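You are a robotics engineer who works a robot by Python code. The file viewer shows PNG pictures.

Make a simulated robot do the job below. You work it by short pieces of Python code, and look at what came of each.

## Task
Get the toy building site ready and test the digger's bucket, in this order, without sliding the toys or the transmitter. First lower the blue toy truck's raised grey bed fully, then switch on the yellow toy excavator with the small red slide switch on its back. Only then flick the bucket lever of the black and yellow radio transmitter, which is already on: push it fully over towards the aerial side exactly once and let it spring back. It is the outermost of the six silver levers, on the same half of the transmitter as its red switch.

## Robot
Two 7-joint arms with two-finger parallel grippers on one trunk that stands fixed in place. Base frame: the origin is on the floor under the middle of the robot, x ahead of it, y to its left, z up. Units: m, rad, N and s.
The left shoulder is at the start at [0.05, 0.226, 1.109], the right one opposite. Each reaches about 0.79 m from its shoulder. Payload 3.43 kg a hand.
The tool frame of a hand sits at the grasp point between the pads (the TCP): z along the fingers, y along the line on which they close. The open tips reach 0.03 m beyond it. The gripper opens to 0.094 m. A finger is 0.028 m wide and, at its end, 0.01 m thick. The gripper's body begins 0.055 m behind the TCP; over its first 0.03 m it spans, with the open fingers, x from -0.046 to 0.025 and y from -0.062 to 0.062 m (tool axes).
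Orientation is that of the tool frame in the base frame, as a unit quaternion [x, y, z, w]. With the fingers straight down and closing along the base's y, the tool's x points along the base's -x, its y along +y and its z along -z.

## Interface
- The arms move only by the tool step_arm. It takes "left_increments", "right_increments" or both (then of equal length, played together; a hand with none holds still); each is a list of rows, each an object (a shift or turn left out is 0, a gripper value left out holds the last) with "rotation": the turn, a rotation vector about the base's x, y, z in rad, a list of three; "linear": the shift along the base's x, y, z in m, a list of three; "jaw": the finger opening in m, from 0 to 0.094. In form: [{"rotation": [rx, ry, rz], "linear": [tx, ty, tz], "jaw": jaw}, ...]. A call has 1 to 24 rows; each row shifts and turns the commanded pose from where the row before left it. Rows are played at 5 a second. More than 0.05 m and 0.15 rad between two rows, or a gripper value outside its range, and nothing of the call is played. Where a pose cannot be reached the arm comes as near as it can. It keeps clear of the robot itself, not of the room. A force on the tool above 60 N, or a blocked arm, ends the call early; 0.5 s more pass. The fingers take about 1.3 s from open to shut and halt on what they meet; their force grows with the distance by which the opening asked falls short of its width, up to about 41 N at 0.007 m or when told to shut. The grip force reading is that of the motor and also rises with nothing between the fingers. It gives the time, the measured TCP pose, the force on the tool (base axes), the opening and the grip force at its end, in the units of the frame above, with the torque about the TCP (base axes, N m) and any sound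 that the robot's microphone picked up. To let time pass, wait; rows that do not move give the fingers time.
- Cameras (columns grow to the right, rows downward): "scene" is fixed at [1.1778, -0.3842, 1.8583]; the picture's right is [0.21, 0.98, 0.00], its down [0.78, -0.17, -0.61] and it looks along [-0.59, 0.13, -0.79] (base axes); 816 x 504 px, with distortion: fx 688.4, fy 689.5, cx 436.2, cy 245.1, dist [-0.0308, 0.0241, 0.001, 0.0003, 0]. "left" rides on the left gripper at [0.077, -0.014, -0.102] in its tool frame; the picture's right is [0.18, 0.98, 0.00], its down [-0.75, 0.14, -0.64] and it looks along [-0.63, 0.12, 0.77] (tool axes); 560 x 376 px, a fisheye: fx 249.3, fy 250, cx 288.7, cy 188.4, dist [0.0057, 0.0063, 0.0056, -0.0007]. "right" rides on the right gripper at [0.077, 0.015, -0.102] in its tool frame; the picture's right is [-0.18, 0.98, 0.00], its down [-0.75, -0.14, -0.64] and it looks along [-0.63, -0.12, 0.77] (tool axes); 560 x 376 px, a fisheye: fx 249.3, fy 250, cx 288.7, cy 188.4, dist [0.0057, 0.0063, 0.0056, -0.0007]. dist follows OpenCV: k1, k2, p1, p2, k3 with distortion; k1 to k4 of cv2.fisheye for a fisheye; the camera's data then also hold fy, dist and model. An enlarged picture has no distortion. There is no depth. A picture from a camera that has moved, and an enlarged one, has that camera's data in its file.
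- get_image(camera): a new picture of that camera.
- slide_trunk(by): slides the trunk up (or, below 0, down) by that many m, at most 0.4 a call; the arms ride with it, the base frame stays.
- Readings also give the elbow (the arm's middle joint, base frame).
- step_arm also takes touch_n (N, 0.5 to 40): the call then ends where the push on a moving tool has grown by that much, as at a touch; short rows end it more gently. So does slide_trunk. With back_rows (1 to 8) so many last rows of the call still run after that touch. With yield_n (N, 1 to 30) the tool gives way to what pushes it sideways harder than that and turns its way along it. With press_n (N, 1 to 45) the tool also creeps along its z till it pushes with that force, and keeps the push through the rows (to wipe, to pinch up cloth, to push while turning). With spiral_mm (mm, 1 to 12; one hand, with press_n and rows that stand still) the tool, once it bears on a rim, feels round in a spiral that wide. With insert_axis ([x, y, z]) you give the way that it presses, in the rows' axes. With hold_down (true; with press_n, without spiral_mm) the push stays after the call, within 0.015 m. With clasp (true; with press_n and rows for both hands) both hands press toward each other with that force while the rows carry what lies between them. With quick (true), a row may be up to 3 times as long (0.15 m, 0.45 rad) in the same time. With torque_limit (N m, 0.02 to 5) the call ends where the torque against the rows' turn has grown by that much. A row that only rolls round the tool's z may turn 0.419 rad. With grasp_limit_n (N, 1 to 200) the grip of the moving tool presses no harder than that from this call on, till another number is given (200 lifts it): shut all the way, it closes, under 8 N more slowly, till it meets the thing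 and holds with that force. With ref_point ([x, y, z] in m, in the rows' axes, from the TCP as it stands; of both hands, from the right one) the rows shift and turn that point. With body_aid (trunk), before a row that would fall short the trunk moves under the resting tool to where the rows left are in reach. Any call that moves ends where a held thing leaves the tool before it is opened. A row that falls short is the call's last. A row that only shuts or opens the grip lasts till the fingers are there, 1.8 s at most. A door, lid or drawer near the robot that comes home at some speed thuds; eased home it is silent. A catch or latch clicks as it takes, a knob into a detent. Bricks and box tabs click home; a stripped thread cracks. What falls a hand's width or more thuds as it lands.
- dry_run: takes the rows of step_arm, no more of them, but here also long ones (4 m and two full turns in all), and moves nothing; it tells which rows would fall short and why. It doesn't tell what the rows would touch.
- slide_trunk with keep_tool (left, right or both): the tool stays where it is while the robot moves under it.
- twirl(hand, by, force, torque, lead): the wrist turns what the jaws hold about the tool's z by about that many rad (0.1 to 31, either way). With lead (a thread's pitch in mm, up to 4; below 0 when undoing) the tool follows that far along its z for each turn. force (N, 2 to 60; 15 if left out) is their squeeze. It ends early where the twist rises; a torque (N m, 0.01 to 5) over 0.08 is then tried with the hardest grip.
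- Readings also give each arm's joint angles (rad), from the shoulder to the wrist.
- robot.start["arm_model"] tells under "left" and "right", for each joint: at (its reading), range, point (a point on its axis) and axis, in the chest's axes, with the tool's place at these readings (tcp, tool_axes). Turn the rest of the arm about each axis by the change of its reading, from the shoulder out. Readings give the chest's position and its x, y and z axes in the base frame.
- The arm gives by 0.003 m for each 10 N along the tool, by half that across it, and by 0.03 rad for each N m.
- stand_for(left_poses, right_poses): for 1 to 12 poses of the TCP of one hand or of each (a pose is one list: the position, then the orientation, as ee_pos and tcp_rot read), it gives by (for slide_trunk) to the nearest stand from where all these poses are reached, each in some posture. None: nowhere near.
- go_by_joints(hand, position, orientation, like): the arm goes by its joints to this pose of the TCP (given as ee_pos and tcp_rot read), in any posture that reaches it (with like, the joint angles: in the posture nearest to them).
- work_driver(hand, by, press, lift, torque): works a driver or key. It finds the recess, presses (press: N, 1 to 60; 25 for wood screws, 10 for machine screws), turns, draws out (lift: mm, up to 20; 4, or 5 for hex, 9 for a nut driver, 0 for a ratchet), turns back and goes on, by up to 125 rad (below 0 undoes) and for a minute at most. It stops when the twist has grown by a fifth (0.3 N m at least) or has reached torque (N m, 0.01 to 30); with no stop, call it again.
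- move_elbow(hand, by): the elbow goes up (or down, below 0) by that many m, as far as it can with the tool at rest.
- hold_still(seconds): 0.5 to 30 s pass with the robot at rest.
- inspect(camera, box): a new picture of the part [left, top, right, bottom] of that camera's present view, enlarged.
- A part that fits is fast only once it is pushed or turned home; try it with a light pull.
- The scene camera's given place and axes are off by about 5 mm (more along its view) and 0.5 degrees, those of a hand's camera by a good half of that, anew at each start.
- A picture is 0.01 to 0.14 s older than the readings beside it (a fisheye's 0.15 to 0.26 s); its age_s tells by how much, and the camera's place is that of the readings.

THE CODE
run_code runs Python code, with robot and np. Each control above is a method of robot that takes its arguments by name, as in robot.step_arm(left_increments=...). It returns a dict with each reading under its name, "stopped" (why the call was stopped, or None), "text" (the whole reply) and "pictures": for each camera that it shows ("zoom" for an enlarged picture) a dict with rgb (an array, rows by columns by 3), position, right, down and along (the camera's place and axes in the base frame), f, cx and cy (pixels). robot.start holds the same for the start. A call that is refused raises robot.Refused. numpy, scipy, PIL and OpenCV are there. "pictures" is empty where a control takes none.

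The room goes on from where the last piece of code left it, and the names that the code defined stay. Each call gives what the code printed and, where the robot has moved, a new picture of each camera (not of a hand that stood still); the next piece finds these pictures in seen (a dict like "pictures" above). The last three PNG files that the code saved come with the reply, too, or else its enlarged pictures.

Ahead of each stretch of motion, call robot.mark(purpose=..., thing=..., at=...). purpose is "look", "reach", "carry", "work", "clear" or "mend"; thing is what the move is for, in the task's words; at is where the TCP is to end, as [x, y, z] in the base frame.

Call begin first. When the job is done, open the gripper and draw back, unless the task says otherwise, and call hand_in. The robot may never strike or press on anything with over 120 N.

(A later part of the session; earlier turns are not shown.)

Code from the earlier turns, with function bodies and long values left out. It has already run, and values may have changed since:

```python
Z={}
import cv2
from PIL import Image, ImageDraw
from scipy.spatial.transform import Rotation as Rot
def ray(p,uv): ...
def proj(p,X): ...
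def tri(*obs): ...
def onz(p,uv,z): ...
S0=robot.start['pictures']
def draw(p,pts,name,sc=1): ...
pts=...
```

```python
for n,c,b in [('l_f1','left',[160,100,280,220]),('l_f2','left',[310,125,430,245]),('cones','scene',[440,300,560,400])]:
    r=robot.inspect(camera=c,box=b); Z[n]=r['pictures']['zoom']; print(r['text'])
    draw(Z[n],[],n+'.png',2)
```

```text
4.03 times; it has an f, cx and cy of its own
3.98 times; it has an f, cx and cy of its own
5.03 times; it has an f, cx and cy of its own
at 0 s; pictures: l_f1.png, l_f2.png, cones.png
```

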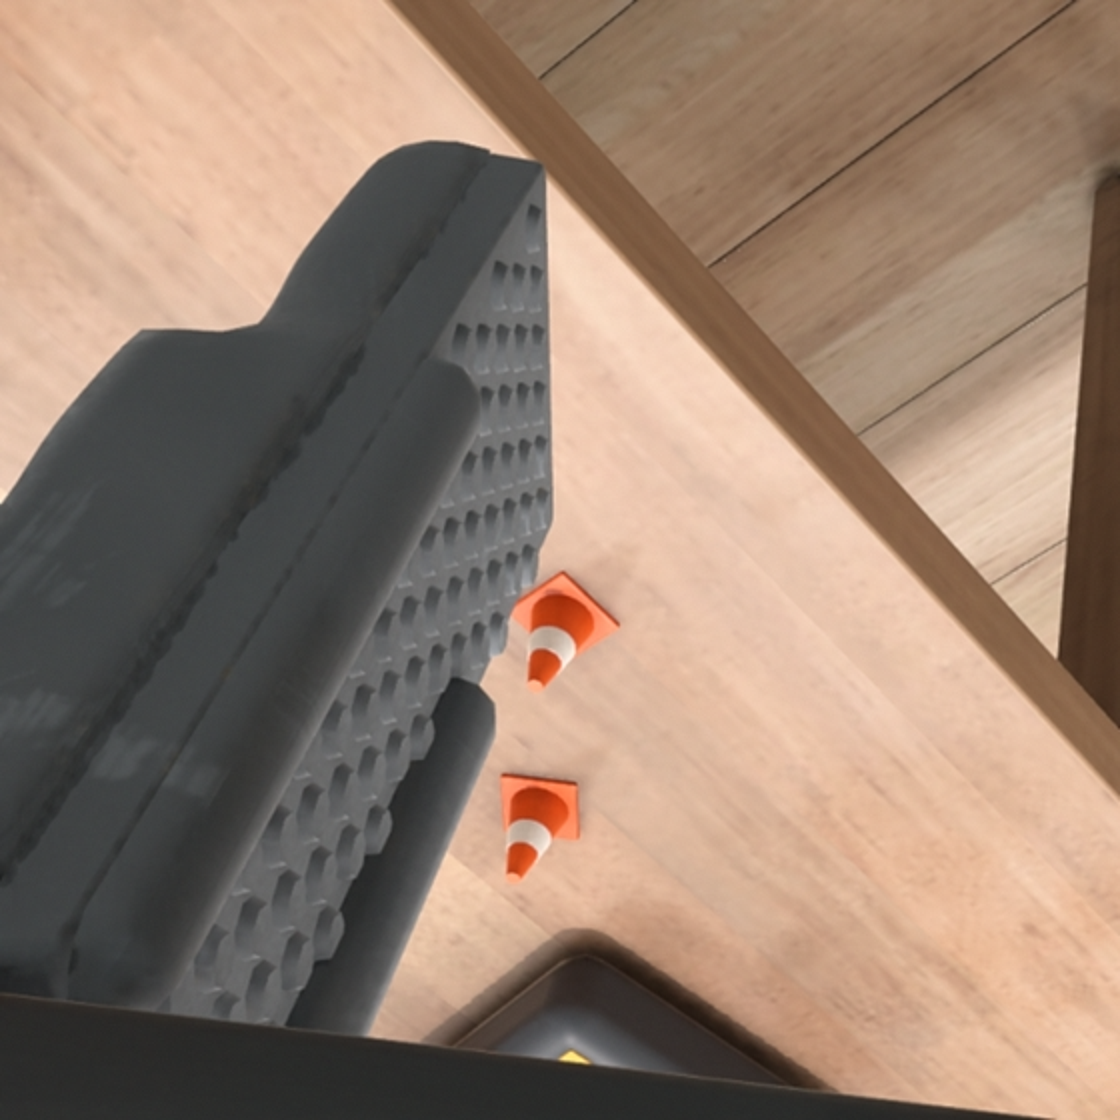

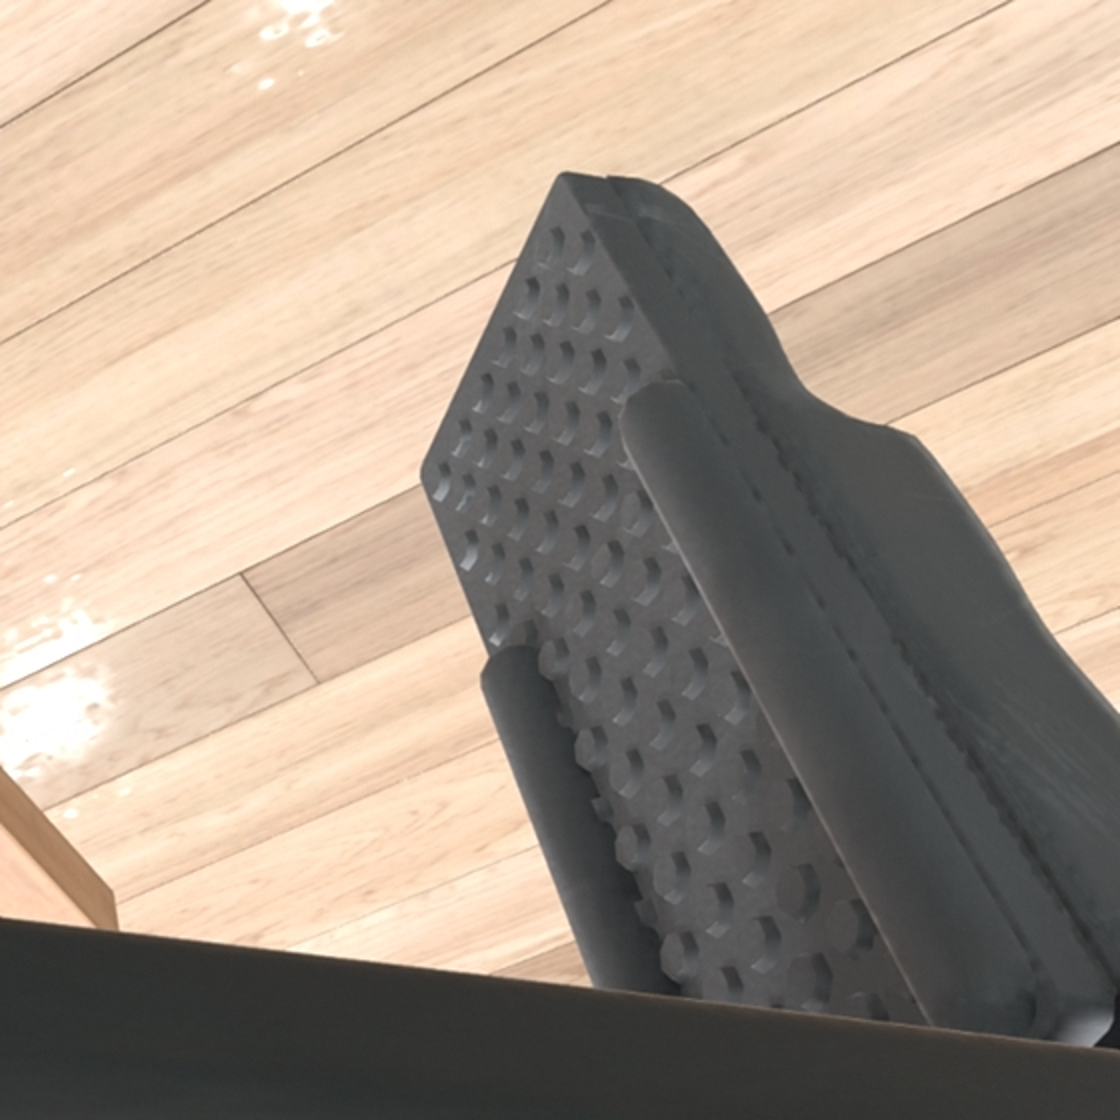

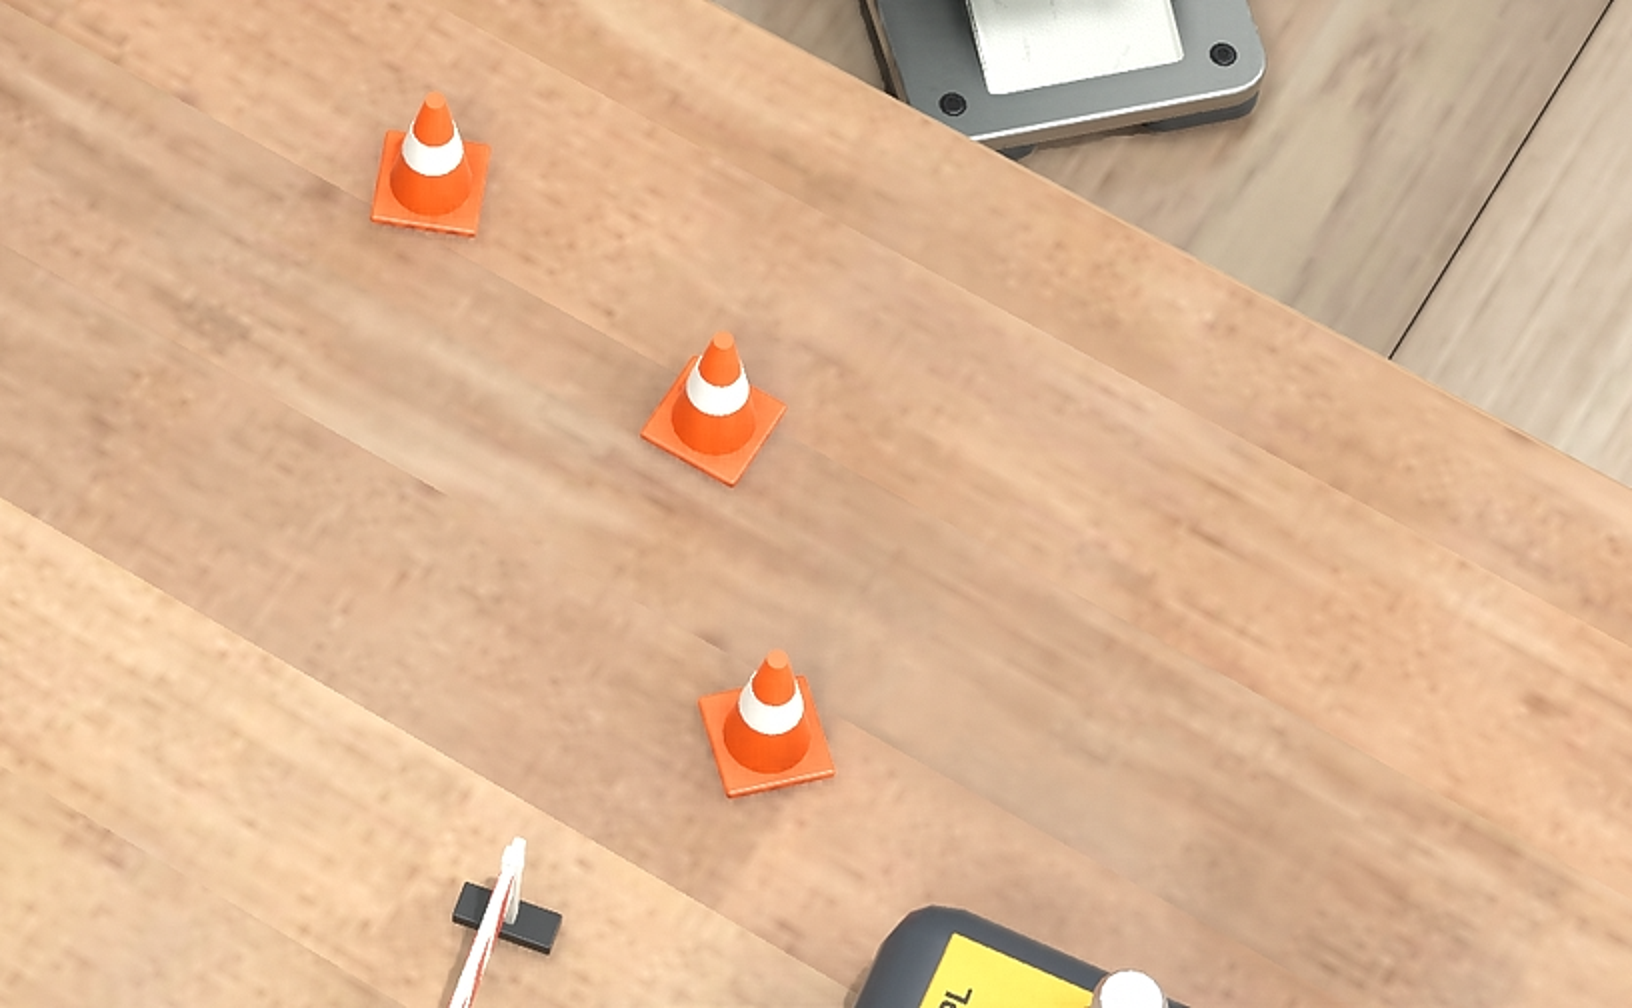

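```python
from scipy.optimize import least_squares
for k in Z: Z[k]['cam']='right' if k.startswith('r_') else 'left' if k.startswith('l_') else 'scene'
def h2(u,v): return ((u+.5)/2-.5,(v+.5)/2-.5)
OBS={}
for n,a,b,c in [('cab fr',(247,112),(124,206),(180,202)),('cab rr',(323,147),(203,246),(250,253)),('cab rf',(251,240),(148,325),(223,303)),('cab ff',(174,203),(70,290),(155,256)),
  ('bed lip f',(370,207),(273,485),(251,417)),('bed bot f',(324,232),(227,422),(248,375)),('bed bot r',(400,131),(290,338),(278,325))]:
    OBS[n]=[('truck',a),('r_truck',b),('l_truck',c)]
OBS['cone1']=[('cones',h2(434,99)),('r_f2',h2(197,733))]
OBS['cone2']=[('cones',h2(723,340)),('l_f1',h2(535,686))]
OBS['cone3']=[('cones',h2(778,657)),('r_f2',h2(277,992)),('l_f1',h2(514,877))]
OBS['cone3a']=[('cones',h2(699,698)),('r_f2',h2(228,922)),('l_f1',h2(502,776))]
OBS['cone3b']=[('cones',h2(805,676)),('r_f2',h2(283,918)),('l_f1',h2(577,785))]
OBS['cone2b']=[('cones',h2(787,405)),('l_f1',h2(619,626))]
OBS['cone1a']=[('cones',h2(387,131)),('r_f2',h2(161,656))]
OBS['cone1b']=[('cones',h2(490,145)),('r_f2',h2(215,664))]
OBS['ycorner']=[('cones',h2(954,933)),('l_f1',h2(571,1051))]
OBS['led']=[('sw',(529,309)),('r_sw',(371,336)),('l_sw',(354,391))]
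OBS['frame_on_r']=[('sw',(481,216)),('r_sw',(331,294)),('l_sw',(302,338))]
OBS['frame_on_f']=[('sw',(447,267)),('r_sw',(318,319)),('l_sw',(294,359))]
OBS['knob']=[('sw',(361,175)),('r_sw',(259,302)),('l_sw',(205,317))]
OBS['grill1']=[('sw',(234,231)),('r_sw',(201,317)),('l_sw',(151,318))]
OBS['grill2']=[('sw',(446,324)),('r_sw',(329,360)),('l_sw',(304,399))]
OBS['grill3']=[('sw',(335,482)),('r_sw',(294,426)),('l_sw',(282,454))]
OBS['grill4']=[('sw',(122,382)),('r_sw',(167,381)),('l_sw',(134,372))]
OBS['pipe']=[('sw',(66,350)),('r_sw',(137,415)),('l_sw',(74,387))]
FING=[]
def fobs(pic,uv,st,hand,sx,sy): FING.append((pic,uv,np.array(st[hand+'_ee_pos']),Rot.from_quat(st[hand+'_tcp_rot']),st[hand+'_gripper_width'],sx,sy))
st=robot.start
for a in [('r_f1',h2(661,209),'right',1,-1),('r_f1',h2(798,499),'right',-1,-1),('r_f2',h2(183,266),'right',1,1),('r_f2',h2(176,580),'right',-1,1),
 ('r_lf',h2(932,243),'left',-1,1),('r_lf',h2(1105,102),'left',1,1),('r_lf',h2(358,201),'left',1,-1),
 ('gr',(287,461),'right',-1,-1),('gr',(538,425),'right',-1,1),('gl',(246,469),'left',-1,-1),('gl',(501,432),'left',-1,1),('gl',(480,396),'left',1,1),
 ('l_f1',h2(544,164),'left',1,-1),('l_f1',h2(552,520),'left',-1,-1),('l_f2',h2(563,172),'left',1,1),('l_f2',h2(420,476),'left',-1,1)]:
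    fobs(a[0],a[1],st,*a[2:])
CAMS=['scene','right','left']
def corr(p,e):
    q=dict(p);M=np.stack([p['right'],p['down'],p['along']],1)
    U,_,V=np.linalg.svd(M);M=U@V
    q['position']=np.array(p['position'])+M@e[:3]
    M2=M@Rot.from_rotvec(e[3:]).as_matrix()
    q['right'],q['down'],q['along']=M2.T
    return q
def angres(p,uv,X):
    o,d=ray(p,uv);w=X-o;w/=np.linalg.norm(w);return w-d
def BA(verbose=True):
    global E,PT,FG
    names=list(OBS)
    X0=np.array([tri(*[(Z[k],uv) for k,uv in OBS[n]])[0] for n in names])
    def f(x,rep=False):
        E={c:x[6*i:6*i+6] for i,c in enumerate(CAMS)};g=x[18:21];X=x[21:].reshape(-1,3)
        used=set(k for n in names for k,_ in OBS[n])|set(a[0] for a in FING)
        C={k:corr(Z[k],E[Z[k]['cam']]) for k in used}
        r=[]
        for c in CAMS:
            s=1 if c=='scene' else .55
            r+=list(E[c]/(s*np.array([.004,.004,.007,.007,.007,.007])))
        r+=list((g-[.014,.003,.03])/[.001,.002,.0007])
        for n,Xi in zip(names,X):
            rr=[angres(C[k],uv,Xi)/(0.0004 if Z[k]['cam']=='scene' else 0.0015) for k,uv in OBS[n]]
            for a in rr:r+=list(a)
            if rep: print(n,Xi,np.round([np.linalg.norm(a) for a in rr],1))
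        for k,uv,P,R,w,sx,sy in FING:
            Xi=P+R.apply([sx*g[0],sy*(w/2+g[1]),g[2]])
            a=angres(C[k],uv,Xi)/(0.001 if Z[k]['cam']=='scene' else 0.003);r+=list(a)
            if rep: print(k,sx,sy,round(np.linalg.norm(a),1),end='; ')
        return np.array(r)
    x0=np.r_[np.zeros(18),.014,.003,.03,X0.ravel()]
    s=least_squares(f,x0,x_scale=0.01,method='lm')
    E={c:s.x[6*i:6*i+6] for i,c in enumerate(CAMS)};FG=s.x[18:21];PT=dict(zip(names,s.x[21:].reshape(-1,3)))
    if verbose: f(s.x,True)
    print(E,FG,s.cost)
BA()
def C(k): return corr(Z[k],E[Z[k]['cam']])
```

```text
cab fr [ 0.4071 -0.4215  0.8142] [0.2 0.2 0.1]
cab rr [ 0.4292 -0.3962  0.8151] [0.4 0.5 0.6]
cab rf [ 0.4638 -0.427   0.8143] [0.6 0.2 0.8]
cab ff [ 0.4415 -0.4526  0.8135] [0.5 0.5 0.3]
bed lip f [ 0.5007 -0.3829  0.8754] [0.2 0.2 0.4]
bed bot f [ 0.4898 -0.3998  0.8491] [0.5 0.8 0.1]
bed bot r [ 0.4527 -0.3676  0.8492] [0.6 0.6 0.5]
cone1 [ 0.5178 -0.1941  0.7805] [0.2 0.4]
cone2 [ 0.5786 -0.1551  0.7811] [0.  0.1]
cone3 [ 0.6418 -0.1619  0.7806] [0.1 0.5 0.3]
cone3a [ 0.6326 -0.1718  0.7523] [0.1 0.3 0.3]
cone3b [ 0.6326 -0.1523  0.7528] [0.  0.6 0.5]
cone2b [ 0.5784 -0.1412  0.7526] [0.2 0.3]
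cone1a [ 0.5064 -0.1994  0.7536] [0.2 0.4]
cone1b [ 0.5132 -0.1814  0.7531] [0.3 0.5]
ycorner [ 0.7003 -0.1471  0.7851] [0.1 0.2]
led [ 0.5293 -0.4851  0.8122] [0.2 0.2 0.3]
frame_on_r [ 0.5129 -0.4904  0.8122] [0.2 0.1 0.4]
frame_on_f [ 0.5204 -0.4959  0.8127] [0.2 0.4 0.2]
knob [ 0.5066 -0.5058  0.8186] [0.3 0.4 0.1]
grill1 [ 0.5109 -0.5239  0.8166] [0.2 0.5 0.2]
grill2 [ 0.5319 -0.4963  0.8164] [0.1 0.2 0.2]
grill3 [ 0.5539 -0.5133  0.8169] [0.1 0.2 0.4]
grill4 [ 0.5317 -0.5408  0.8162] [0.1 0.3 0.3]
pipe [ 0.5319 -0.5464  0.8272] [0.  0.2 0.2]
r_f1 1 -1 0.2; r_f1 -1 -1 0.6; r_f2 1 1 0.8; r_f2 -1 1 2.1; r_lf -1 1 0.8; r_lf 1 1 0.3; r_lf 1 -1 0.3; gr -1 -1 0.7; gr -1 1 0.9; gl -1 -1 1.1; gl -1 1 1.0; gl 1 1 3.3; l_f1 1 -1 0.4; l_f1 -1 -1 0.4; l_f2 1 1 0.2; l_f2 -1 1 0.2; {'scene': array([ 0.0001, -0.0009, -0.0036,  0.006 , -0.002 , -0.004 ]), 'right': array([-0.0006,  0.0003,  0.0057, -0.002 ,  0.003 ,  0.0015]), 'left': array([-0.0022,  0.0022,  0.0053, -0.0017,  0.0027,  0.0027])} [0.0137 0.0009 0.0299] 20.34769462265143
at 0 s; pictures: none, as the robot has not moved
```

```python
def insp(n,c,b,sc=2,pts=[]):
    r=robot.inspect(camera=c,box=[int(round(x)) for x in b]); Z[n]=r['pictures']['zoom']; Z[n]['cam']=c; print(n,r['text']); draw(C(n),pts,n+'.png',sc)
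insp('bed','scene',[340,266,416,346])
insp('r_bed','right',[272,160,332,220])
insp('l_bed','left',[74,102,146,160])
```

```text
bed 6.30 times; it has an f, cx and cy of its own
r_bed 8.38 times; it has an f, cx and cy of its own
l_bed 3.98 times; it has an f, cx and cy of its own
at 0 s; pictures: bed.png, r_bed.png, l_bed.png
```

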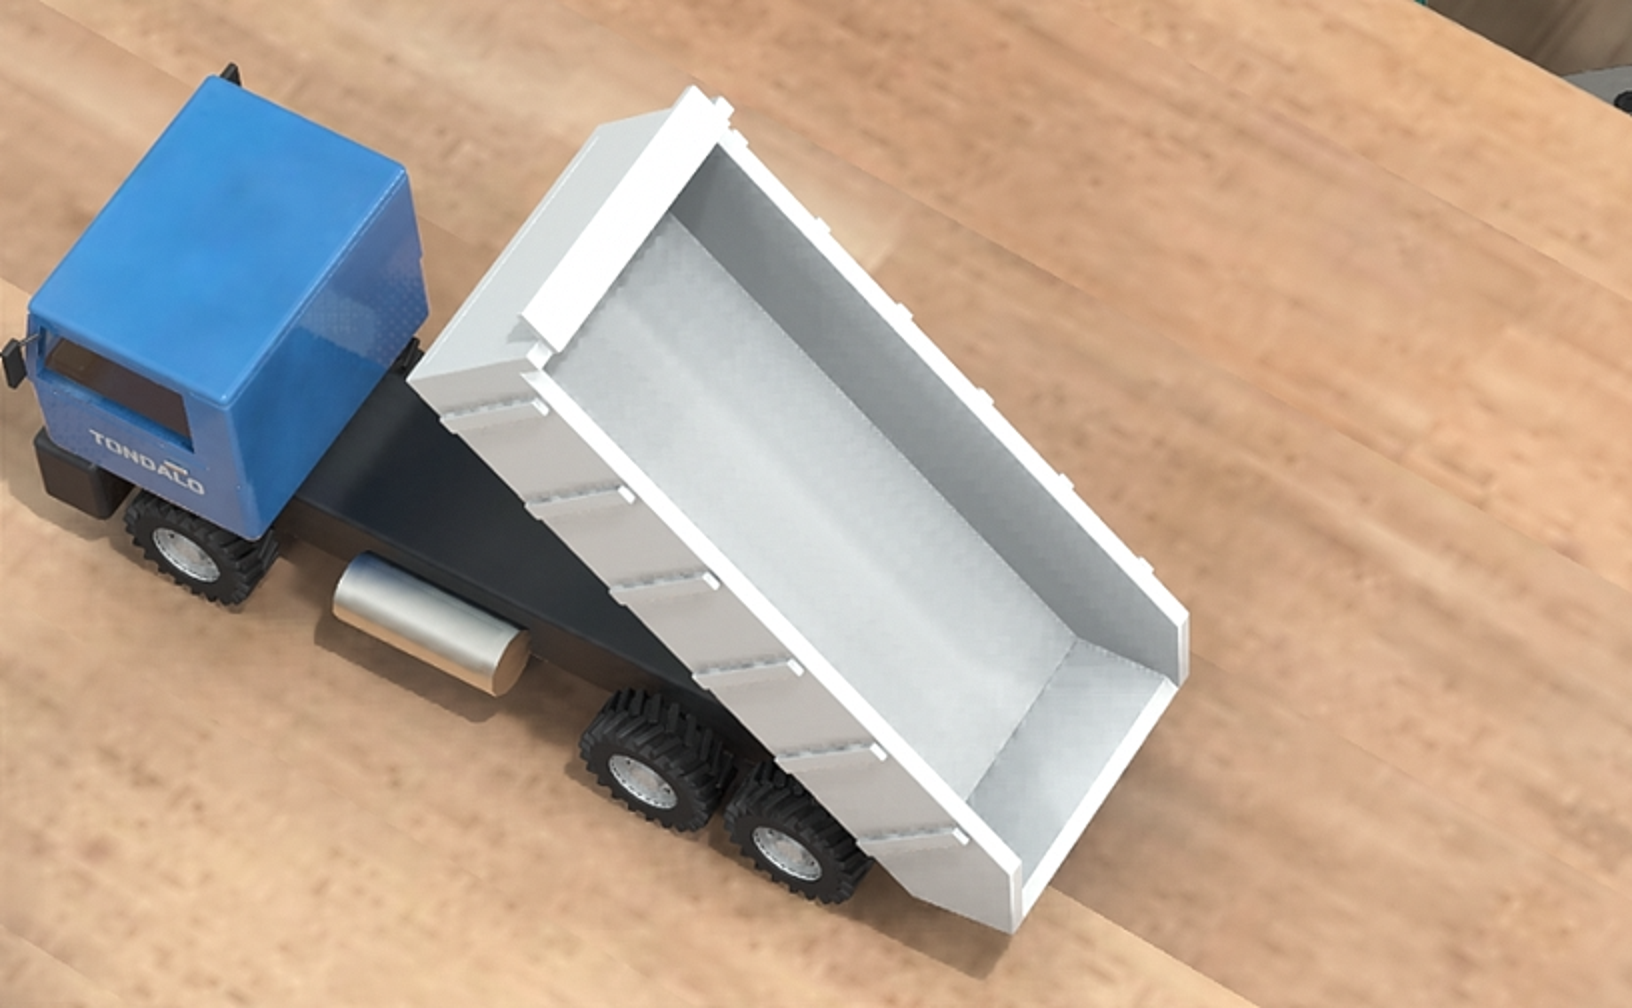

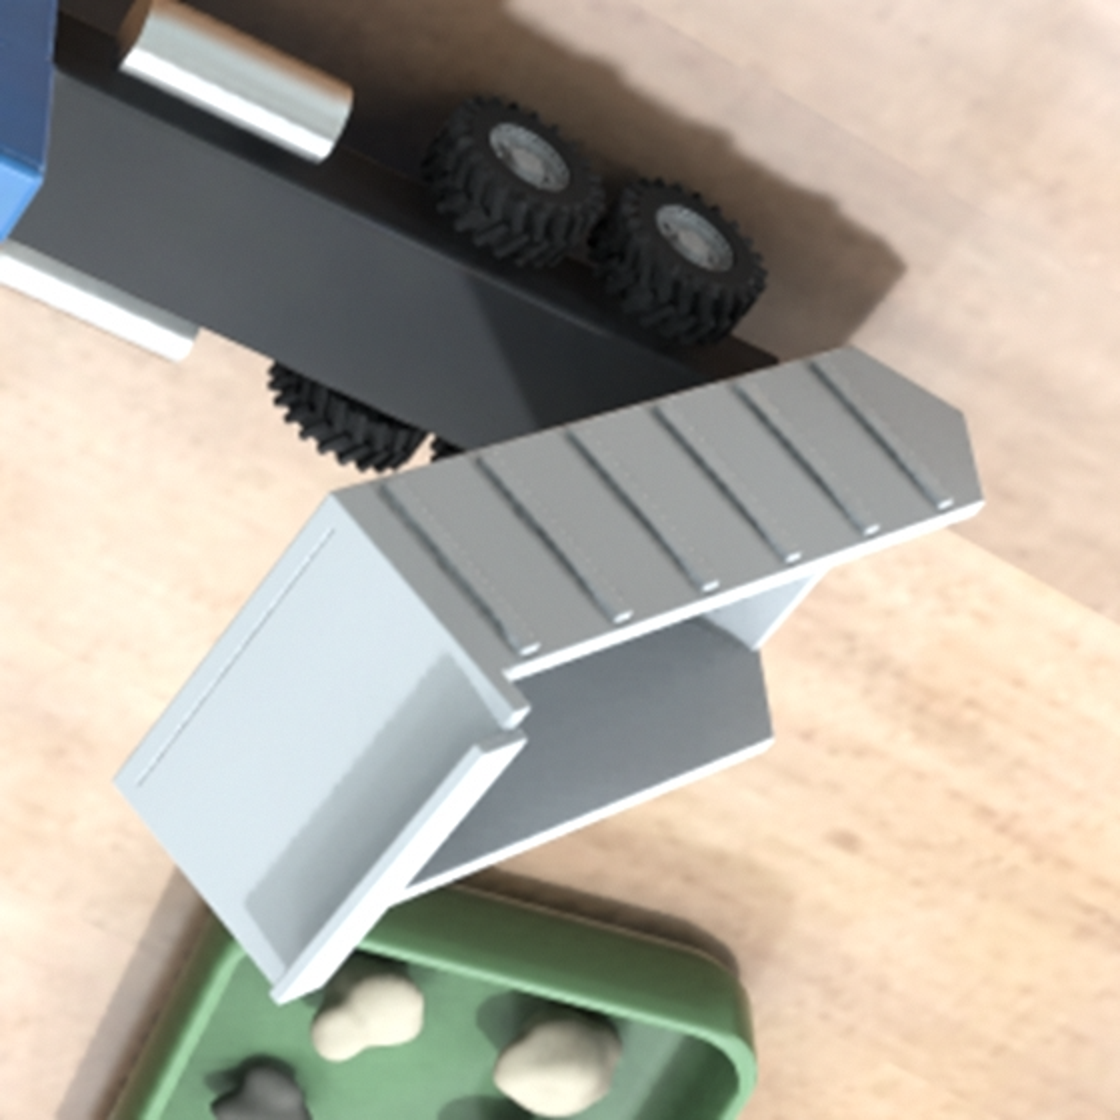

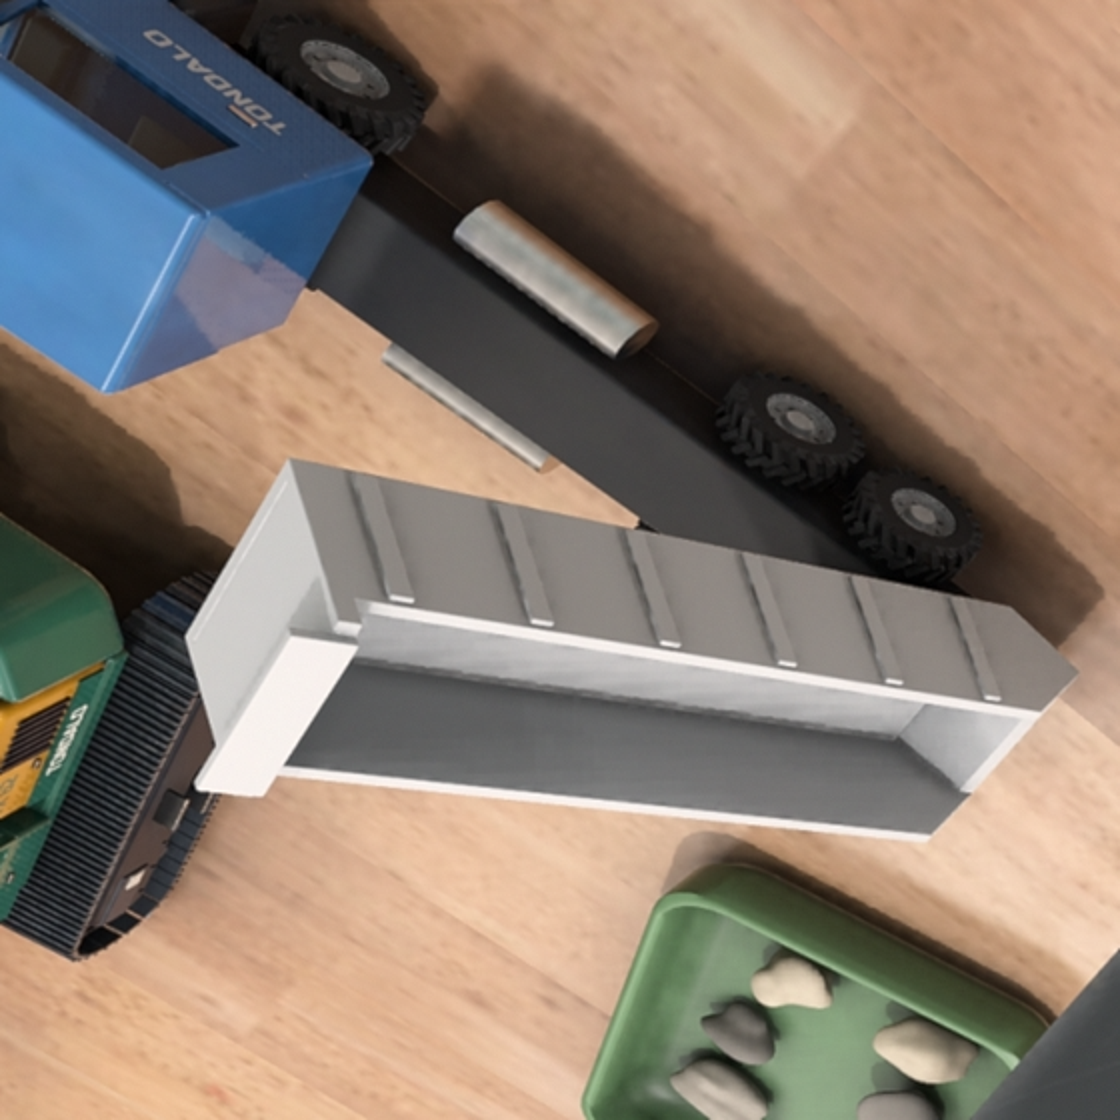

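```python
def T(*obs): return tri(*[(C(k),h2(*uv)) for k,uv in obs])
B={}
for n,o in {
 'lip front r':[('bed',(693,85)),('r_bed',(487,753)),('l_bed',(290,636))],
 'lip front f':[('bed',(522,316)),('r_bed',(279,1003)),('l_bed',(195,789))],
 'lip back r':[('bed',(729,122)),('r_bed',(527,739)),('l_bed',(358,646))],
 'lip back f':[('bed',(559,352)),('l_bed',(263,796))],
 'bot front r':[('bed',(598,127)),('r_bed',(334,493)),('l_bed',(290,459))],
 'bot front f':[('bed',(407,380)),('r_bed',(114,779)),('l_bed',(187,637))],
 'bot rear r':[('r_bed',(850,346)),('l_bed',(1011,606))],
 'tail mid r':[('r_bed',(963,412)),('l_bed',(1078,670))],
 'tail top r':[('bed',(1190,612)),('r_bed',(984,500)),('l_bed',(1040,711))],
 'tail top f':[('bed',(1009,869)),('r_bed',(768,749)),('l_bed',(926,840))],
 'wall front top r':[('r_bed',(503,669)),('l_bed',(357,600))],
 'hub2 r':[('r_bed',(529,155)),('l_bed',(800,419))],
 'hub3 r':[('r_bed',(693,237)),('l_bed',(923,513))],
 'floor rear f':[('r_bed',(702,617)),('l_bed',(899,738))],
 }.items():
    B[n],e=T(*o);print(n,B[n],e)
lat=(B['bot front f']-B['bot front r'])+(B['lip front f']-B['lip front r'])+(B['tail top f']-B['tail top r']);print(np.degrees(np.arctan2(lat[1],lat[0])))
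cabc=np.mean([PT['cab '+k] for k in('fr','rr','rf','ff')],0)
ax=(B['tail top f']+B['tail top r'])/2-cabc;ax[2]=0;ax/=np.linalg.norm(ax);print(np.degrees(np.arctan2(ax[1],ax[0])))
tl=np.array([ax[1],-ax[0],0]);O=np.array([cabc[0],cabc[1],0])
def tf(X): return np.array([(X-O)@ax,(X-O)@tl,X[2]])
def ft(s,t,z): return O+s*ax+t*tl+np.array([0,0,z])
for n in B: print(n,tf(B[n]))
for k in('fr','rr','rf','ff'):print(k,tf(PT['cab '+k]))
def ont(k,uv,t):
    o,d=ray(C(k),h2(*uv));return tf(o+d*(t-(o-O)@tl)/(d@tl))
print('chassis top edge near',[ont('r_bed',(540,305),t) for t in(-.014,-.016,-.018)])
print('chassis top edge far',[ont('r_bed',(235,345),t) for t in(.014,.016,.018)])
print('chassis rear',ont('r_bed',(778,360),-.016))
print('hub1',ont('l_bed',(343,68),-.026))
print('floor',ont('bed',(1078,638),-.023),ont('bed',(672,215),-.023))
```

```text
lip front r [ 0.4678 -0.3544  0.8764] [0.0003 0.0002 0.0002]
lip front f [ 0.501  -0.3831  0.8762] [0.0001 0.0002 0.0001]
lip back r [ 0.4714 -0.3503  0.8711] [0.0003 0.     0.0003]
lip back f [ 0.5045 -0.3789  0.8708] [0.0003 0.0003]
bot front r [ 0.4524 -0.3679  0.8488] [0.0004 0.0002 0.0002]
bot front f [ 0.4897 -0.4002  0.8487] [0.0002 0.0001 0.0003]
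bot rear r [ 0.5031 -0.3095  0.7709] [0.0004 0.0004]
tail mid r [ 0.5134 -0.2964  0.7751] [0.0003 0.0003]
tail top r [ 0.5143 -0.2958  0.7921] [0.0002 0.0002 0.0002]
tail top f [ 0.5513 -0.328   0.7923] [0.0006 0.0005 0.0004]
wall front top r [ 0.4664 -0.352   0.8654] [0.0002 0.0002]
hub2 r [ 0.4725 -0.3462  0.7627] [0.0001 0.0001]
hub3 r [ 0.489  -0.3275  0.7625] [0. 0.]
floor rear f [ 0.5331 -0.3333  0.7837] [0.0013 0.0013]
-40.922717671783076
49.10733334718925
lip front r [ 0.0741 -0.0213  0.8764]
lip front f [0.0741 0.0226 0.8762]
lip back r [ 0.0795 -0.0213  0.8711]
lip back f [0.0796 0.0225 0.8708]
bot front r [ 0.0538 -0.0241  0.8488]
bot front f [0.0537 0.0252 0.8487]
bot rear r [ 0.1311 -0.024   0.7709]
tail mid r [ 0.1477 -0.0248  0.7751]
tail top r [ 0.1488 -0.0245  0.7921]
tail top f [0.1487 0.0245 0.7923]
wall front top r [ 0.075  -0.024   0.8654]
hub2 r [ 0.0833 -0.0231  0.7627]
hub3 r [ 0.1083 -0.0229  0.7625]
floor rear f [0.1328 0.0142 0.7837]
fr [-0.0164 -0.0232  0.8142]
rr [ 0.0172 -0.0231  0.8151]
rf [0.0166 0.0232 0.8143]
ff [-0.0173  0.0231  0.8135]
chassis top edge near [array([ 0.09 , -0.014,  0.779]), array([ 0.0886, -0.016 ,  0.7822]), array([ 0.0872, -0.018 ,  0.7855])]
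chassis top edge far [array([0.0619, 0.014 , 0.7741]), array([0.063 , 0.016 , 0.7711]), array([0.0641, 0.018 , 0.7682])]
chassis rear [ 0.1255 -0.016   0.7693]
hub1 [ 0.0038 -0.026   0.7662]
floor [ 0.1301 -0.023   0.7725] [ 0.0655 -0.023   0.8365]
at 0 s; pictures: none, as the robot has not moved
```

```python
P=np.array(st['right_ee_pos']);R=Rot.from_quat(st['right_tcp_rot'])
def ontool(k,uv,x,P,R):
    o,d=ray(C(k),h2(*uv));o=R.inv().apply(o-P);d=R.inv().apply(d);return o+d*(x-o[0])/d[0]
for uv in [(183,266),(230,256),(265,248),(300,252),(330,272),(380,335),(428,403),(525,407),(660,560),(935,850),(247,455)]:
    q=ontool('r_f2',uv,0.0137,P,R);print(uv,round(q[1]-0.047,4),round(q[2],4))
for uv in [(661,209),(620,213),(585,214),(545,237),(490,315),(435,420),(328,468),(240,590),(5,935),(608,450)]:
    q=ontool('r_f1',uv,0.0137,P,R);print(uv,round(-q[1]-0.047,4),round(q[2],4))
for uv in [(481,130),(450,201),(418,276),(385,353),(351,433)]: print(onz(C('tx'),uv,0.788))
print(onz(C('tx'),(421,68),.785),onz(C('tx'),(569,132),.785),onz(C('tx'),(227,500),.785),onz(C('tx'),(178,222),.77))
for z in (.81,.82,.83):print(z,onz(C('tx'),(490,94),z),onz(C('tx'),(459,166),z))
print('stick top',tri((C('exc'),(270,203)),(C('l_exc'),(68,466))))
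print('bucket',tri((C('exc'),(292,438)),(C('l_exc'),(293,388))))
print('cab roof',tri((C('exc'),(518,181)),(C('l_exc'),(368,303))))
```

```text
(183, 266) 0.0011 0.0308
(230, 256) 0.0047 0.0311
(265, 248) 0.0075 0.0314
(300, 252) 0.0096 0.0296
(330, 272) 0.0105 0.0254
(380, 335) 0.0104 0.0145
(428, 403) 0.01 0.0044
(525, 407) 0.0151 0.002
(660, 560) 0.0149 -0.0163
(935, 850) 0.0155 -0.0406
(247, 455) -0.0023 0.0017
(661, 209) 0.0011 0.0302
(620, 213) 0.0044 0.0307
(585, 214) 0.0075 0.0315
(545, 237) 0.0098 0.0289
(490, 315) 0.0103 0.0184
(435, 420) 0.0095 0.0056
(328, 468) 0.0153 0.0019
(240, 590) 0.0158 -0.0099
(5, 935) 0.016 -0.0357
(608, 450) -0.0044 -0.0012
[ 0.7343 -0.1307  0.788 ]
[ 0.7624 -0.1528  0.788 ]
[ 0.7911 -0.1749  0.788 ]
[ 0.8195 -0.197   0.788 ]
[ 0.848  -0.2189  0.788 ]
[ 0.6998 -0.1473  0.785 ] [ 0.7418 -0.0932  0.785 ] [ 0.8623 -0.2732  0.785 ] [ 0.7404 -0.2652  0.77  ]
0.81 [ 0.7285 -0.1275  0.81  ] [ 0.757  -0.1495  0.81  ]
0.82 [ 0.7328 -0.1299  0.82  ] [ 0.761  -0.1518  0.82  ]
0.83 [ 0.7371 -0.1324  0.83  ] [ 0.765 -0.154  0.83 ]
stick top (array([ 0.6409, -0.6057,  0.9517]), array([0.0004, 0.0004]))
bucket (array([ 0.6926, -0.6291,  0.8262]), array([0.002, 0.002]))
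cab roof (array([ 0.5811, -0.5132,  0.8273]), array([0., 0.]))
at 0 s; pictures: none, as the robot has not moved
```

```python
UP=np.array([0,0,1.])
CMD=[np.array(st['right_ee_pos']),Rot.from_quat(st['right_tcp_rot'])]
def mkR(x,z):
    z=z/np.linalg.norm(z);x=x-z*(x@z);x/=np.linalg.norm(x);return Rot.from_matrix(np.stack([x,np.cross(z,x),z],1))
def rows_of(poses,jaw=None,start=None):
    p,r=start or CMD;out=[]
    for P,R in poses:
        d={'linear':[float(v) for v in P-p],'rotation':[float(v) for v in (R*r.inv()).as_rotvec()]}
        if jaw is not None:d['jaw']=jaw
        out.append(d);p,r=P,R
    return out
def bez(ctrl,R0,R1,n):
    ctrl=np.array(ctrl);ts=np.linspace(0,1,400)
    def b(t):
        c=ctrl.copy()
        while len(c)>1:c=c[:-1]*(1-t)+c[1:]*t
        return c[0]
    pts=np.array([b(t) for t in ts]);L=np.r_[0,np.cumsum(np.linalg.norm(np.diff(pts,axis=0),axis=1))]
    rv=(R1*R0.inv()).as_rotvec();out=[]
    for i in range(1,n+1):
        s=.5-.5*np.cos(np.pi*i/n)
        out.append((b(np.interp(s*L[-1],L,ts)),Rot.from_rotvec(rv*s)*R0))
    return out
def play(poses,jaw=None,**kw):
    global last
    last=robot.step_arm(right_increments=rows_of(poses,jaw),**kw)
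    if last['stopped']: CMD[:]=[np.array(last['right_ee_pos']),Rot.from_quat(last['right_tcp_rot'])]
    else: CMD[:]=list(poses[-1])
    print('\n'.join(l for l in last['text'].split('\n') if not l.startswith('left')))
    print('err',np.array(last['right_ee_pos'])-poses[-1][0],(Rot.from_quat(last['right_tcp_rot'])*poses[-1][1].inv()).as_rotvec())
    return last
HG=np.array([0.125,0.777]);U0=0.068;NF=0.002
def bedpose(th,gap=0):
    phi=np.radians(20*max(th,0)/45.2);t=np.radians(th)
    u=np.array([-np.cos(t),np.sin(t)]);n=np.array([np.sin(t),np.cos(t)])
    c=HG+U0*u+(NF+0.003+gap)*n
    R=mkR(-tl,-(np.sin(phi)*ax+np.cos(phi)*UP))
    return ft(c[0],0.0004,c[1])-R.apply([0,-0.0073,0.027]),R
Pc,Rc=bedpose(45.2)
adir=np.sin(np.radians(30))*ax+np.cos(np.radians(30))*UP
Ppre=Pc+0.05*adir
path1=bez([CMD[0],CMD[0]*.4+.6*Ppre+[0,0,.07],Ppre+0.07*(adir*.3+UP*.7),Ppre],CMD[1],Rc,14)
for p,r in path1: print(tf(p+r.apply([0,0,.03])))
print(robot.dry_run(right_increments=rows_of(path1+[bedpose(t) for t in (45.2,30,15,0)],0.0))['text'])
```

```text
[-0.0514 -0.204   1.0688]
[-0.0437 -0.1943  1.0646]
[-0.0312 -0.1788  1.0574]
[-0.0147 -0.1586  1.0471]
[ 0.0048 -0.1349  1.0337]
[ 0.0261 -0.1092  1.0172]
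[ 0.048  -0.0831  0.9978]
[ 0.0688 -0.0583  0.976 ]
[ 0.087  -0.0364  0.9522]
[ 0.1011 -0.0189  0.9277]
[ 0.1097 -0.0071  0.9041]
[ 0.1127 -0.0012  0.8842]
[0.1121 0.0003 0.8712]
[0.1115 0.0004 0.8668]
right hand would fall short: row 13 (row 13: joint 1, 2 at its end (1 is at the shoulder); short by 0.014 m and 0.035 rad; another posture of the arm reaches the last pose; with body_aid the robot looks for a place from which the rows are in reach)
at 0 s; pictures: scene
```

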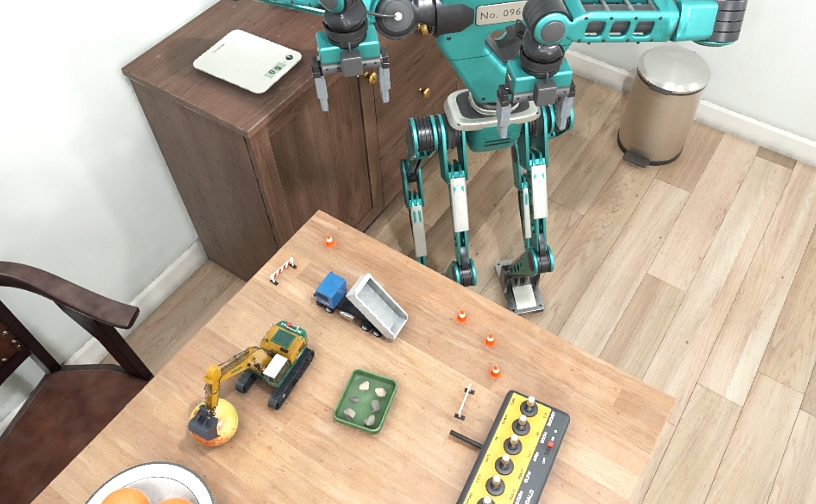

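```python
AM=robot.start['arm_model']['right'];RNG=np.array(AM['range'])
CH=np.array(st['chest position'])
def fk(q,ch=None):
    ch=CH if ch is None else ch
    Rm=np.eye(3);t=np.zeros(3);pts=[]
    for i in range(7):
        a=np.array(AM['axis'][i]);a=a/np.linalg.norm(a);p=np.array(AM['point'][i])
        pts.append(Rm@p+t+ch)
        Ri=Rot.from_rotvec(a*(q[i]-AM['at'][i])).as_matrix()
        t=t+Rm@(p-Ri@p);Rm=Rm@Ri
    return Rm@np.array(AM['tcp'])+t+ch,Rot.from_matrix(Rm@np.array(AM['tool_axes']).T),np.array(pts)
def ik(P,R,q0,ch=None,ez=None):
    def f(q):
        p,r,pts=fk(q,ch);return np.r_[(p-P)*10,(r*R.inv()).as_rotvec()*3,(q-q0)*0.01,[] if ez is None else [pts[3][2]-ez]]
    s=least_squares(f,np.clip(q0,RNG[:,0]+.01,RNG[:,1]-.01),bounds=(RNG[:,0],RNG[:,1]))
    p,r,pts=fk(s.x,ch);return s.x,np.linalg.norm(p-P),pts[3]
q0=np.array(st['right_joint angles'])
for ez in (1.05,1.1,1.15,1.19):
    for seed in ([1.5,.5,-1,1,-1.2,1.7,-1.5],[1.5,.5,1,1,1.2,1.7,-1.5],[1.5,.5,1,1,-1.2,1.7,-1.5],q0):
        print(ez,*ik(Ppre,Rc,np.array(seed),ez=ez))
```

```text
1.05 [ 1.3025  0.6866 -1.2167  1.2202 -1.9647  1.9896 -1.9789] 2.955518449200133e-06 [ 0.2895 -0.4028  1.0505]
1.05 [ 1.0493 -0.2275  0.6219  1.116   2.0641  2.0071 -3.002 ] 0.015739909452303205 [ 0.3167 -0.1675  0.9746]
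1.05 [ 1.2949  0.6844 -1.2027  1.2202 -1.9749  1.9956 -1.9817] 5.773959377809663e-06 [ 0.2895 -0.4023  1.0489]
1.05 [-1.1519  2.5656  0.6836  1.2901 -1.1461  1.4015 -1.9688] 0.009455470050154733 [ 0.295  -0.3795  1.2016]
1.1 [ 1.5369  0.7129 -1.6347  1.2202 -1.686   1.8088 -1.9292] 1.8939609679898412e-06 [ 0.2923 -0.4083  1.0998]
1.1 [ 1.0523 -0.2277  0.6249  1.113   2.0614  2.0071 -3.002 ] 0.01578031564103419 [ 0.3171 -0.1675  0.9754]
1.1 [ 1.5288  0.7133 -1.6204  1.2202 -1.6951  1.8151 -1.93  ] 9.25823046906574e-06 [ 0.2922 -0.4084  1.0981]
1.1 [-1.1519  2.5656  0.6837  1.2901 -1.1461  1.4016 -1.9687] 0.009456189847487249 [ 0.295  -0.3795  1.2016]
1.15 [ 1.7674  0.6627 -2.0538  1.2203 -1.4184  1.6181 -1.9327] 4.568514143359987e-06 [ 0.297  -0.3977  1.1491]
1.15 [ 1.0553 -0.2278  0.6279  1.1099  2.0587  2.0071 -3.002 ] 0.015833102965386293 [ 0.3174 -0.1675  0.9761]
1.15 [ 1.7599  0.6658 -2.0395  1.2203 -1.4278  1.6248 -1.9317] 1.3230358277237068e-05 [ 0.2969 -0.3983  1.1474]
1.15 [-1.1519  2.5656  0.6838  1.2901 -1.1462  1.4017 -1.9687] 0.009456974562398671 [ 0.295  -0.3795  1.2016]
1.19 [ 1.9295  0.5611 -2.3929  1.2203 -1.1747  1.4521 -1.9793] 9.23569811670049e-06 [ 0.3025 -0.3748  1.1884]
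1.19 [ 1.0577 -0.228   0.6303  1.1074  2.0565  2.0071 -3.002 ] 0.015884231474708167 [ 0.3177 -0.1675  0.9768]
1.19 [ 1.9229  0.567  -2.3774  1.2204 -1.1868  1.4599 -1.9761] 2.0054516591634936e-05 [ 0.3022 -0.3762  1.1867]
1.19 [-1.1519  2.5656  0.6838  1.2901 -1.1462  1.4017 -1.9687] 0.00945764837419044 [ 0.295  -0.3795  1.2016]
at 0 s; pictures: none, as the robot has not moved
```

```python
Pfirst=Pc+0.05*adir+np.array([0,0,0.04])
q1,e,el=ik(Pfirst,Rc,np.array([1.6,.7,-1.7,1.2,-1.6,1.75,-1.93]),ez=1.125);print(q1,e,el)
for s in np.linspace(0,1,11):
    p,r,pts=fk(q0+(q1-q0)*s);print(p,tf(p+r.apply([0,0,.03])),r.apply([0,0,1]),pts[3])
sd=np.array([np.cos(np.radians(52)),np.sin(np.radians(52)),0]);rear=np.array([-sd[1],sd[0],0])
Rs=mkR(rear,-UP);print('switch',*ik(PT['knob']-0.02*sd+[0,0,.026],Rs,q1))
la=np.array([np.cos(np.radians(-37.8)),np.sin(np.radians(-37.8)),0]);aer=np.array([la[1],-la[0],0])
LV=np.array([0.734,-0.131,0.823])
for yaw in(-37.8,0,10,30,52.2):
  for tilt in (25,35,45):
    f=np.array([np.cos(np.radians(yaw)),np.sin(np.radians(yaw)),0]);t=np.radians(tilt)
    Rl=mkR(-f,np.sin(t)*f-np.cos(t)*UP)
    print(yaw,tilt,*ik(LV-0.025*aer-Rl.apply([0,0,.022]),Rl,q1))
```

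```text
[ 1.6454  0.7151 -1.6869  1.2282 -1.6172  1.8539 -1.9346] 5.039549625036661e-07 [ 0.2916 -0.4089  1.125 ]
[ 0.2437 -0.3284  1.0998] [-0.053  -0.2077  1.0698] [ 0.0004  0.0009 -1.    ] [ 0.0256 -0.5106  1.2112]
[ 0.2696 -0.349   1.0889] [-0.0483 -0.1769  1.0591] [ 0.0159  0.1283 -0.9916] [ 0.0334 -0.5215  1.1749]
[ 0.2968 -0.3645  1.0697] [-0.04   -0.1482  1.0406] [ 0.0141  0.2317 -0.9727] [ 0.0495 -0.5275  1.1412]
[ 0.3256 -0.3722  1.0445] [-0.0257 -0.1233  1.0159] [-0.0073  0.3064 -0.9519] [ 0.073  -0.5282  1.1123]
[ 0.3551 -0.3713  1.0161] [-0.0055 -0.1033  0.988 ] [-0.0471  0.3476 -0.9364] [ 0.1024 -0.5239  1.0897]
[ 0.3844 -0.3629  0.9875] [ 0.0191 -0.0879  0.9595] [-0.0998  0.3508 -0.9311] [ 0.1359 -0.5147  1.0749]
[ 0.4124 -0.35    0.9614] [ 0.0451 -0.0757  0.9333] [-0.1569  0.3118 -0.9371] [ 0.1713 -0.5008  1.0686]
[ 0.4388 -0.3369  0.9403] [ 0.0694 -0.0639  0.9118] [-0.2075  0.2282 -0.9512] [ 0.2065 -0.4828  1.071 ]
[ 0.4639 -0.3277  0.9267] [ 0.0893 -0.0491  0.8978] [-0.2405  0.1007 -0.9654] [ 0.2395 -0.4611  1.0818]
[ 0.4892 -0.3258  0.9236] [ 0.1033 -0.0282  0.8946] [-0.2471 -0.0652 -0.9668] [ 0.2684 -0.4363  1.1002]
[ 0.5154 -0.3326  0.9349] [0.1115 0.0004 0.9068] [-0.2239 -0.2585 -0.9397] [ 0.2916 -0.4089  1.125 ]
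switch [ 1.4409  1.0885 -1.6336  1.0317 -1.5309  1.387  -2.537 ] 3.531878873297594e-06 [ 0.2068 -0.4846  1.0875]
-37.8 25 [ 1.4268 -0.1904 -1.7844  0.1341 -1.8022  1.0994 -2.0444] 0.044405796409531705 [ 0.3406 -0.148   1.0628]
-37.8 35 [ 1.4011 -0.2298 -1.9008  0.1342 -1.8921  1.037  -1.9148] 0.03317740075160413 [ 0.3359 -0.1371  1.0537]
-37.8 45 [ 1.3646 -0.2662 -2.0074  0.1342 -2.0197  0.994  -1.7585] 0.025228256505280593 [ 0.3302 -0.1273  1.042 ]
0 25 [ 1.4177 -0.1154 -1.6711  0.1345 -1.6401  0.9502 -2.8397] 0.022467173552776616 [ 0.3454 -0.17    1.0616]
0 35 [ 1.3892 -0.1133 -1.7112  0.1585 -1.7022  0.7923 -2.7576] 0.0005688044543979162 [ 0.3439 -0.1707  1.0524]
0 45 [ 1.406   0.1226 -1.8102  0.6708 -2.1021  0.6787 -2.2111] 1.4015599892520667e-05 [ 0.3487 -0.2426  1.0548]
10 25 [ 1.4237 -0.0486 -1.682   0.229  -1.5707  0.9337 -3.002 ] 0.021965278634904245 [ 0.3486 -0.1901  1.0628]
10 35 [ 1.3872 -0.0241 -1.6332  0.2673 -1.6639  0.7734 -2.9699] 0.00010558039803669433 [ 0.3476 -0.1975  1.0527]
10 45 [ 1.3877  0.1863 -1.7448  0.6998 -1.9768  0.5922 -2.5103] 1.5592147351756562e-05 [ 0.3462 -0.2616  1.0509]
30 25 [ 1.4814  0.192  -1.8051  0.7147 -1.5706  0.8404 -3.002 ] 0.04411997304965159 [ 0.35   -0.2636  1.0777]
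30 35 [ 1.4642  0.2469 -1.8317  0.7742 -1.5708  0.651  -3.002 ] 0.029502811661146468 [ 0.3467 -0.2802  1.0723]
30 45 [ 1.4405  0.2976 -1.8662  0.8246 -1.571   0.44   -3.002 ] 0.018311595501983368 [ 0.3425 -0.2955  1.065 ]
52.2 25 [ 1.6038  0.2918 -2.0667  1.0383 -1.5707  0.6312 -3.002 ] 0.07723082618225736 [ 0.3458 -0.2953  1.1096]
52.2 35 [ 1.5958  0.3382 -2.1084  1.074  -1.5707  0.4274 -3.002 ] 0.06800213820087928 [ 0.3421 -0.3093  1.1064]
52.2 45 [ 1.5788  0.3745 -2.1546  1.0932 -1.5707  0.2111 -3.002 ] 0.06120884226778175 [ 0.3386 -0.3203  1.1006]
at 0 s; pictures: none, as the robot has not moved
```

```python
Pmid=ft(0.113,-0.012,0.965)-Rc.apply([0,0,.03])
q1,e,el=ik(Pmid,Rc,np.array([1.6,.7,-1.7,1.2,-1.6,1.75,-1.93]),ez=1.17);print(q1,e,el)
zs=[]
for s in np.linspace(0,1,11):
    p,r,pts=fk(q0+(q1-q0)*s);zs.append(min((p+r.apply([0,y,.03]))[2] for y in(-.06,.06)))
print(np.array(zs))
if min(zs)>0.92 and e<1e-3 and q1[5]<1.9:
    robot.mark(purpose='reach',thing="blue toy truck's raised grey bed",at=[float(v) for v in Pc])
    last=robot.go_by_joints(hand='right',position=[float(v) for v in Pmid],orientation=[float(v) for v in Rc.as_quat()],like=[float(v) for v in q1])
    print(last['text'],Pmid,Rc.as_quat());CMD[:]=[Pmid,Rc]
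```

```text
[ 1.8416  0.7036 -1.8233  1.2628 -1.4679  1.8929 -1.9141] 7.240530203123633e-07 [ 0.2863 -0.4065  1.1698]
[1.0698 1.0517 1.0288 1.0039 0.9801 0.9599 0.9454 0.9383 0.9353 0.9314
 0.9445]
t: 3.8
left_ee_pos: [0.344, -0.0382, 1.0725]
left_tcp_rot: [0.0, 1.0, -0.001, 0.0]
left_wrist_force: [0.5, 0.2, 0.3]
left_moment: [-0.01, 0.02, -0.02]
left_gripper_width: 0.0943
left_finger_force: 0.1
left_joint angles: [1.934, 0.155, -1.452, 1.705, -1.189, 1.688, -1.548]
left_elbow: [0.3327, 0.2557, 1.217]
right_ee_pos: [0.5059, -0.3237, 0.9931]
right_tcp_rot: [0.342, 0.923, -0.161, -0.063]
right_wrist_force: [0.2, 0.5, -0.3]
right_moment: [0.0, 0.0, 0.03]
right_gripper_width: 0.0941
right_finger_force: 0.1
right_joint angles: [1.819, 0.705, -1.787, 1.258, -1.487, 1.911, -1.915]
right_elbow: [0.2878, -0.4095, 1.1629]
trunk travel left (down, up): [-0.137, 0.13]
chest position: [-0.0001, 0.0002, 1.1093]
chest axes: [[1.0, 0.0, 0.0001], [0.0, 1.0, 0.0001], [-0.0001, -0.0001, 1.0]] [ 0.507  -0.3233  0.9932] [ 0.344   0.9228 -0.1627 -0.0607]
at 4 s; pictures: scene, right
```

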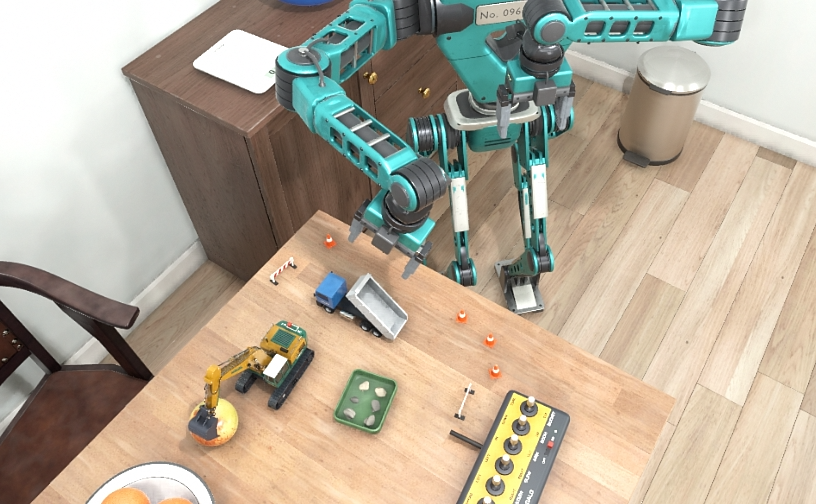

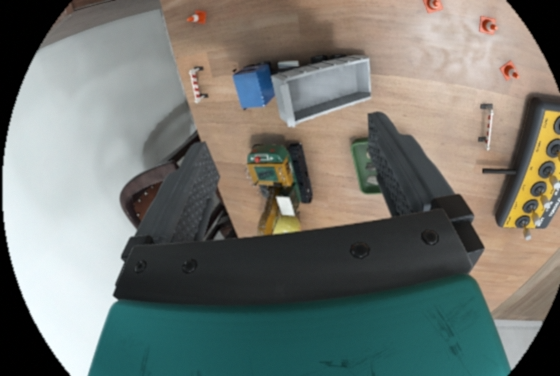

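```python
st1=last
allp=list(PT.values())+list(B.values())
insp('r1_truck','right',[228,40,378,135],2,allp)
insp('r1_sw','right',[238,135,308,205],2,allp)
insp('r1_cones','right',[415,0,555,120],2,allp)
```

```text
r1_truck 3.17 times; it has an f, cx and cy of its own
r1_sw 7.80 times; it has an f, cx and cy of its own
r1_cones 1.22 times; it has an f, cx and cy of its own
at 4 s; pictures: r1_truck.png, r1_sw.png, r1_cones.png
```

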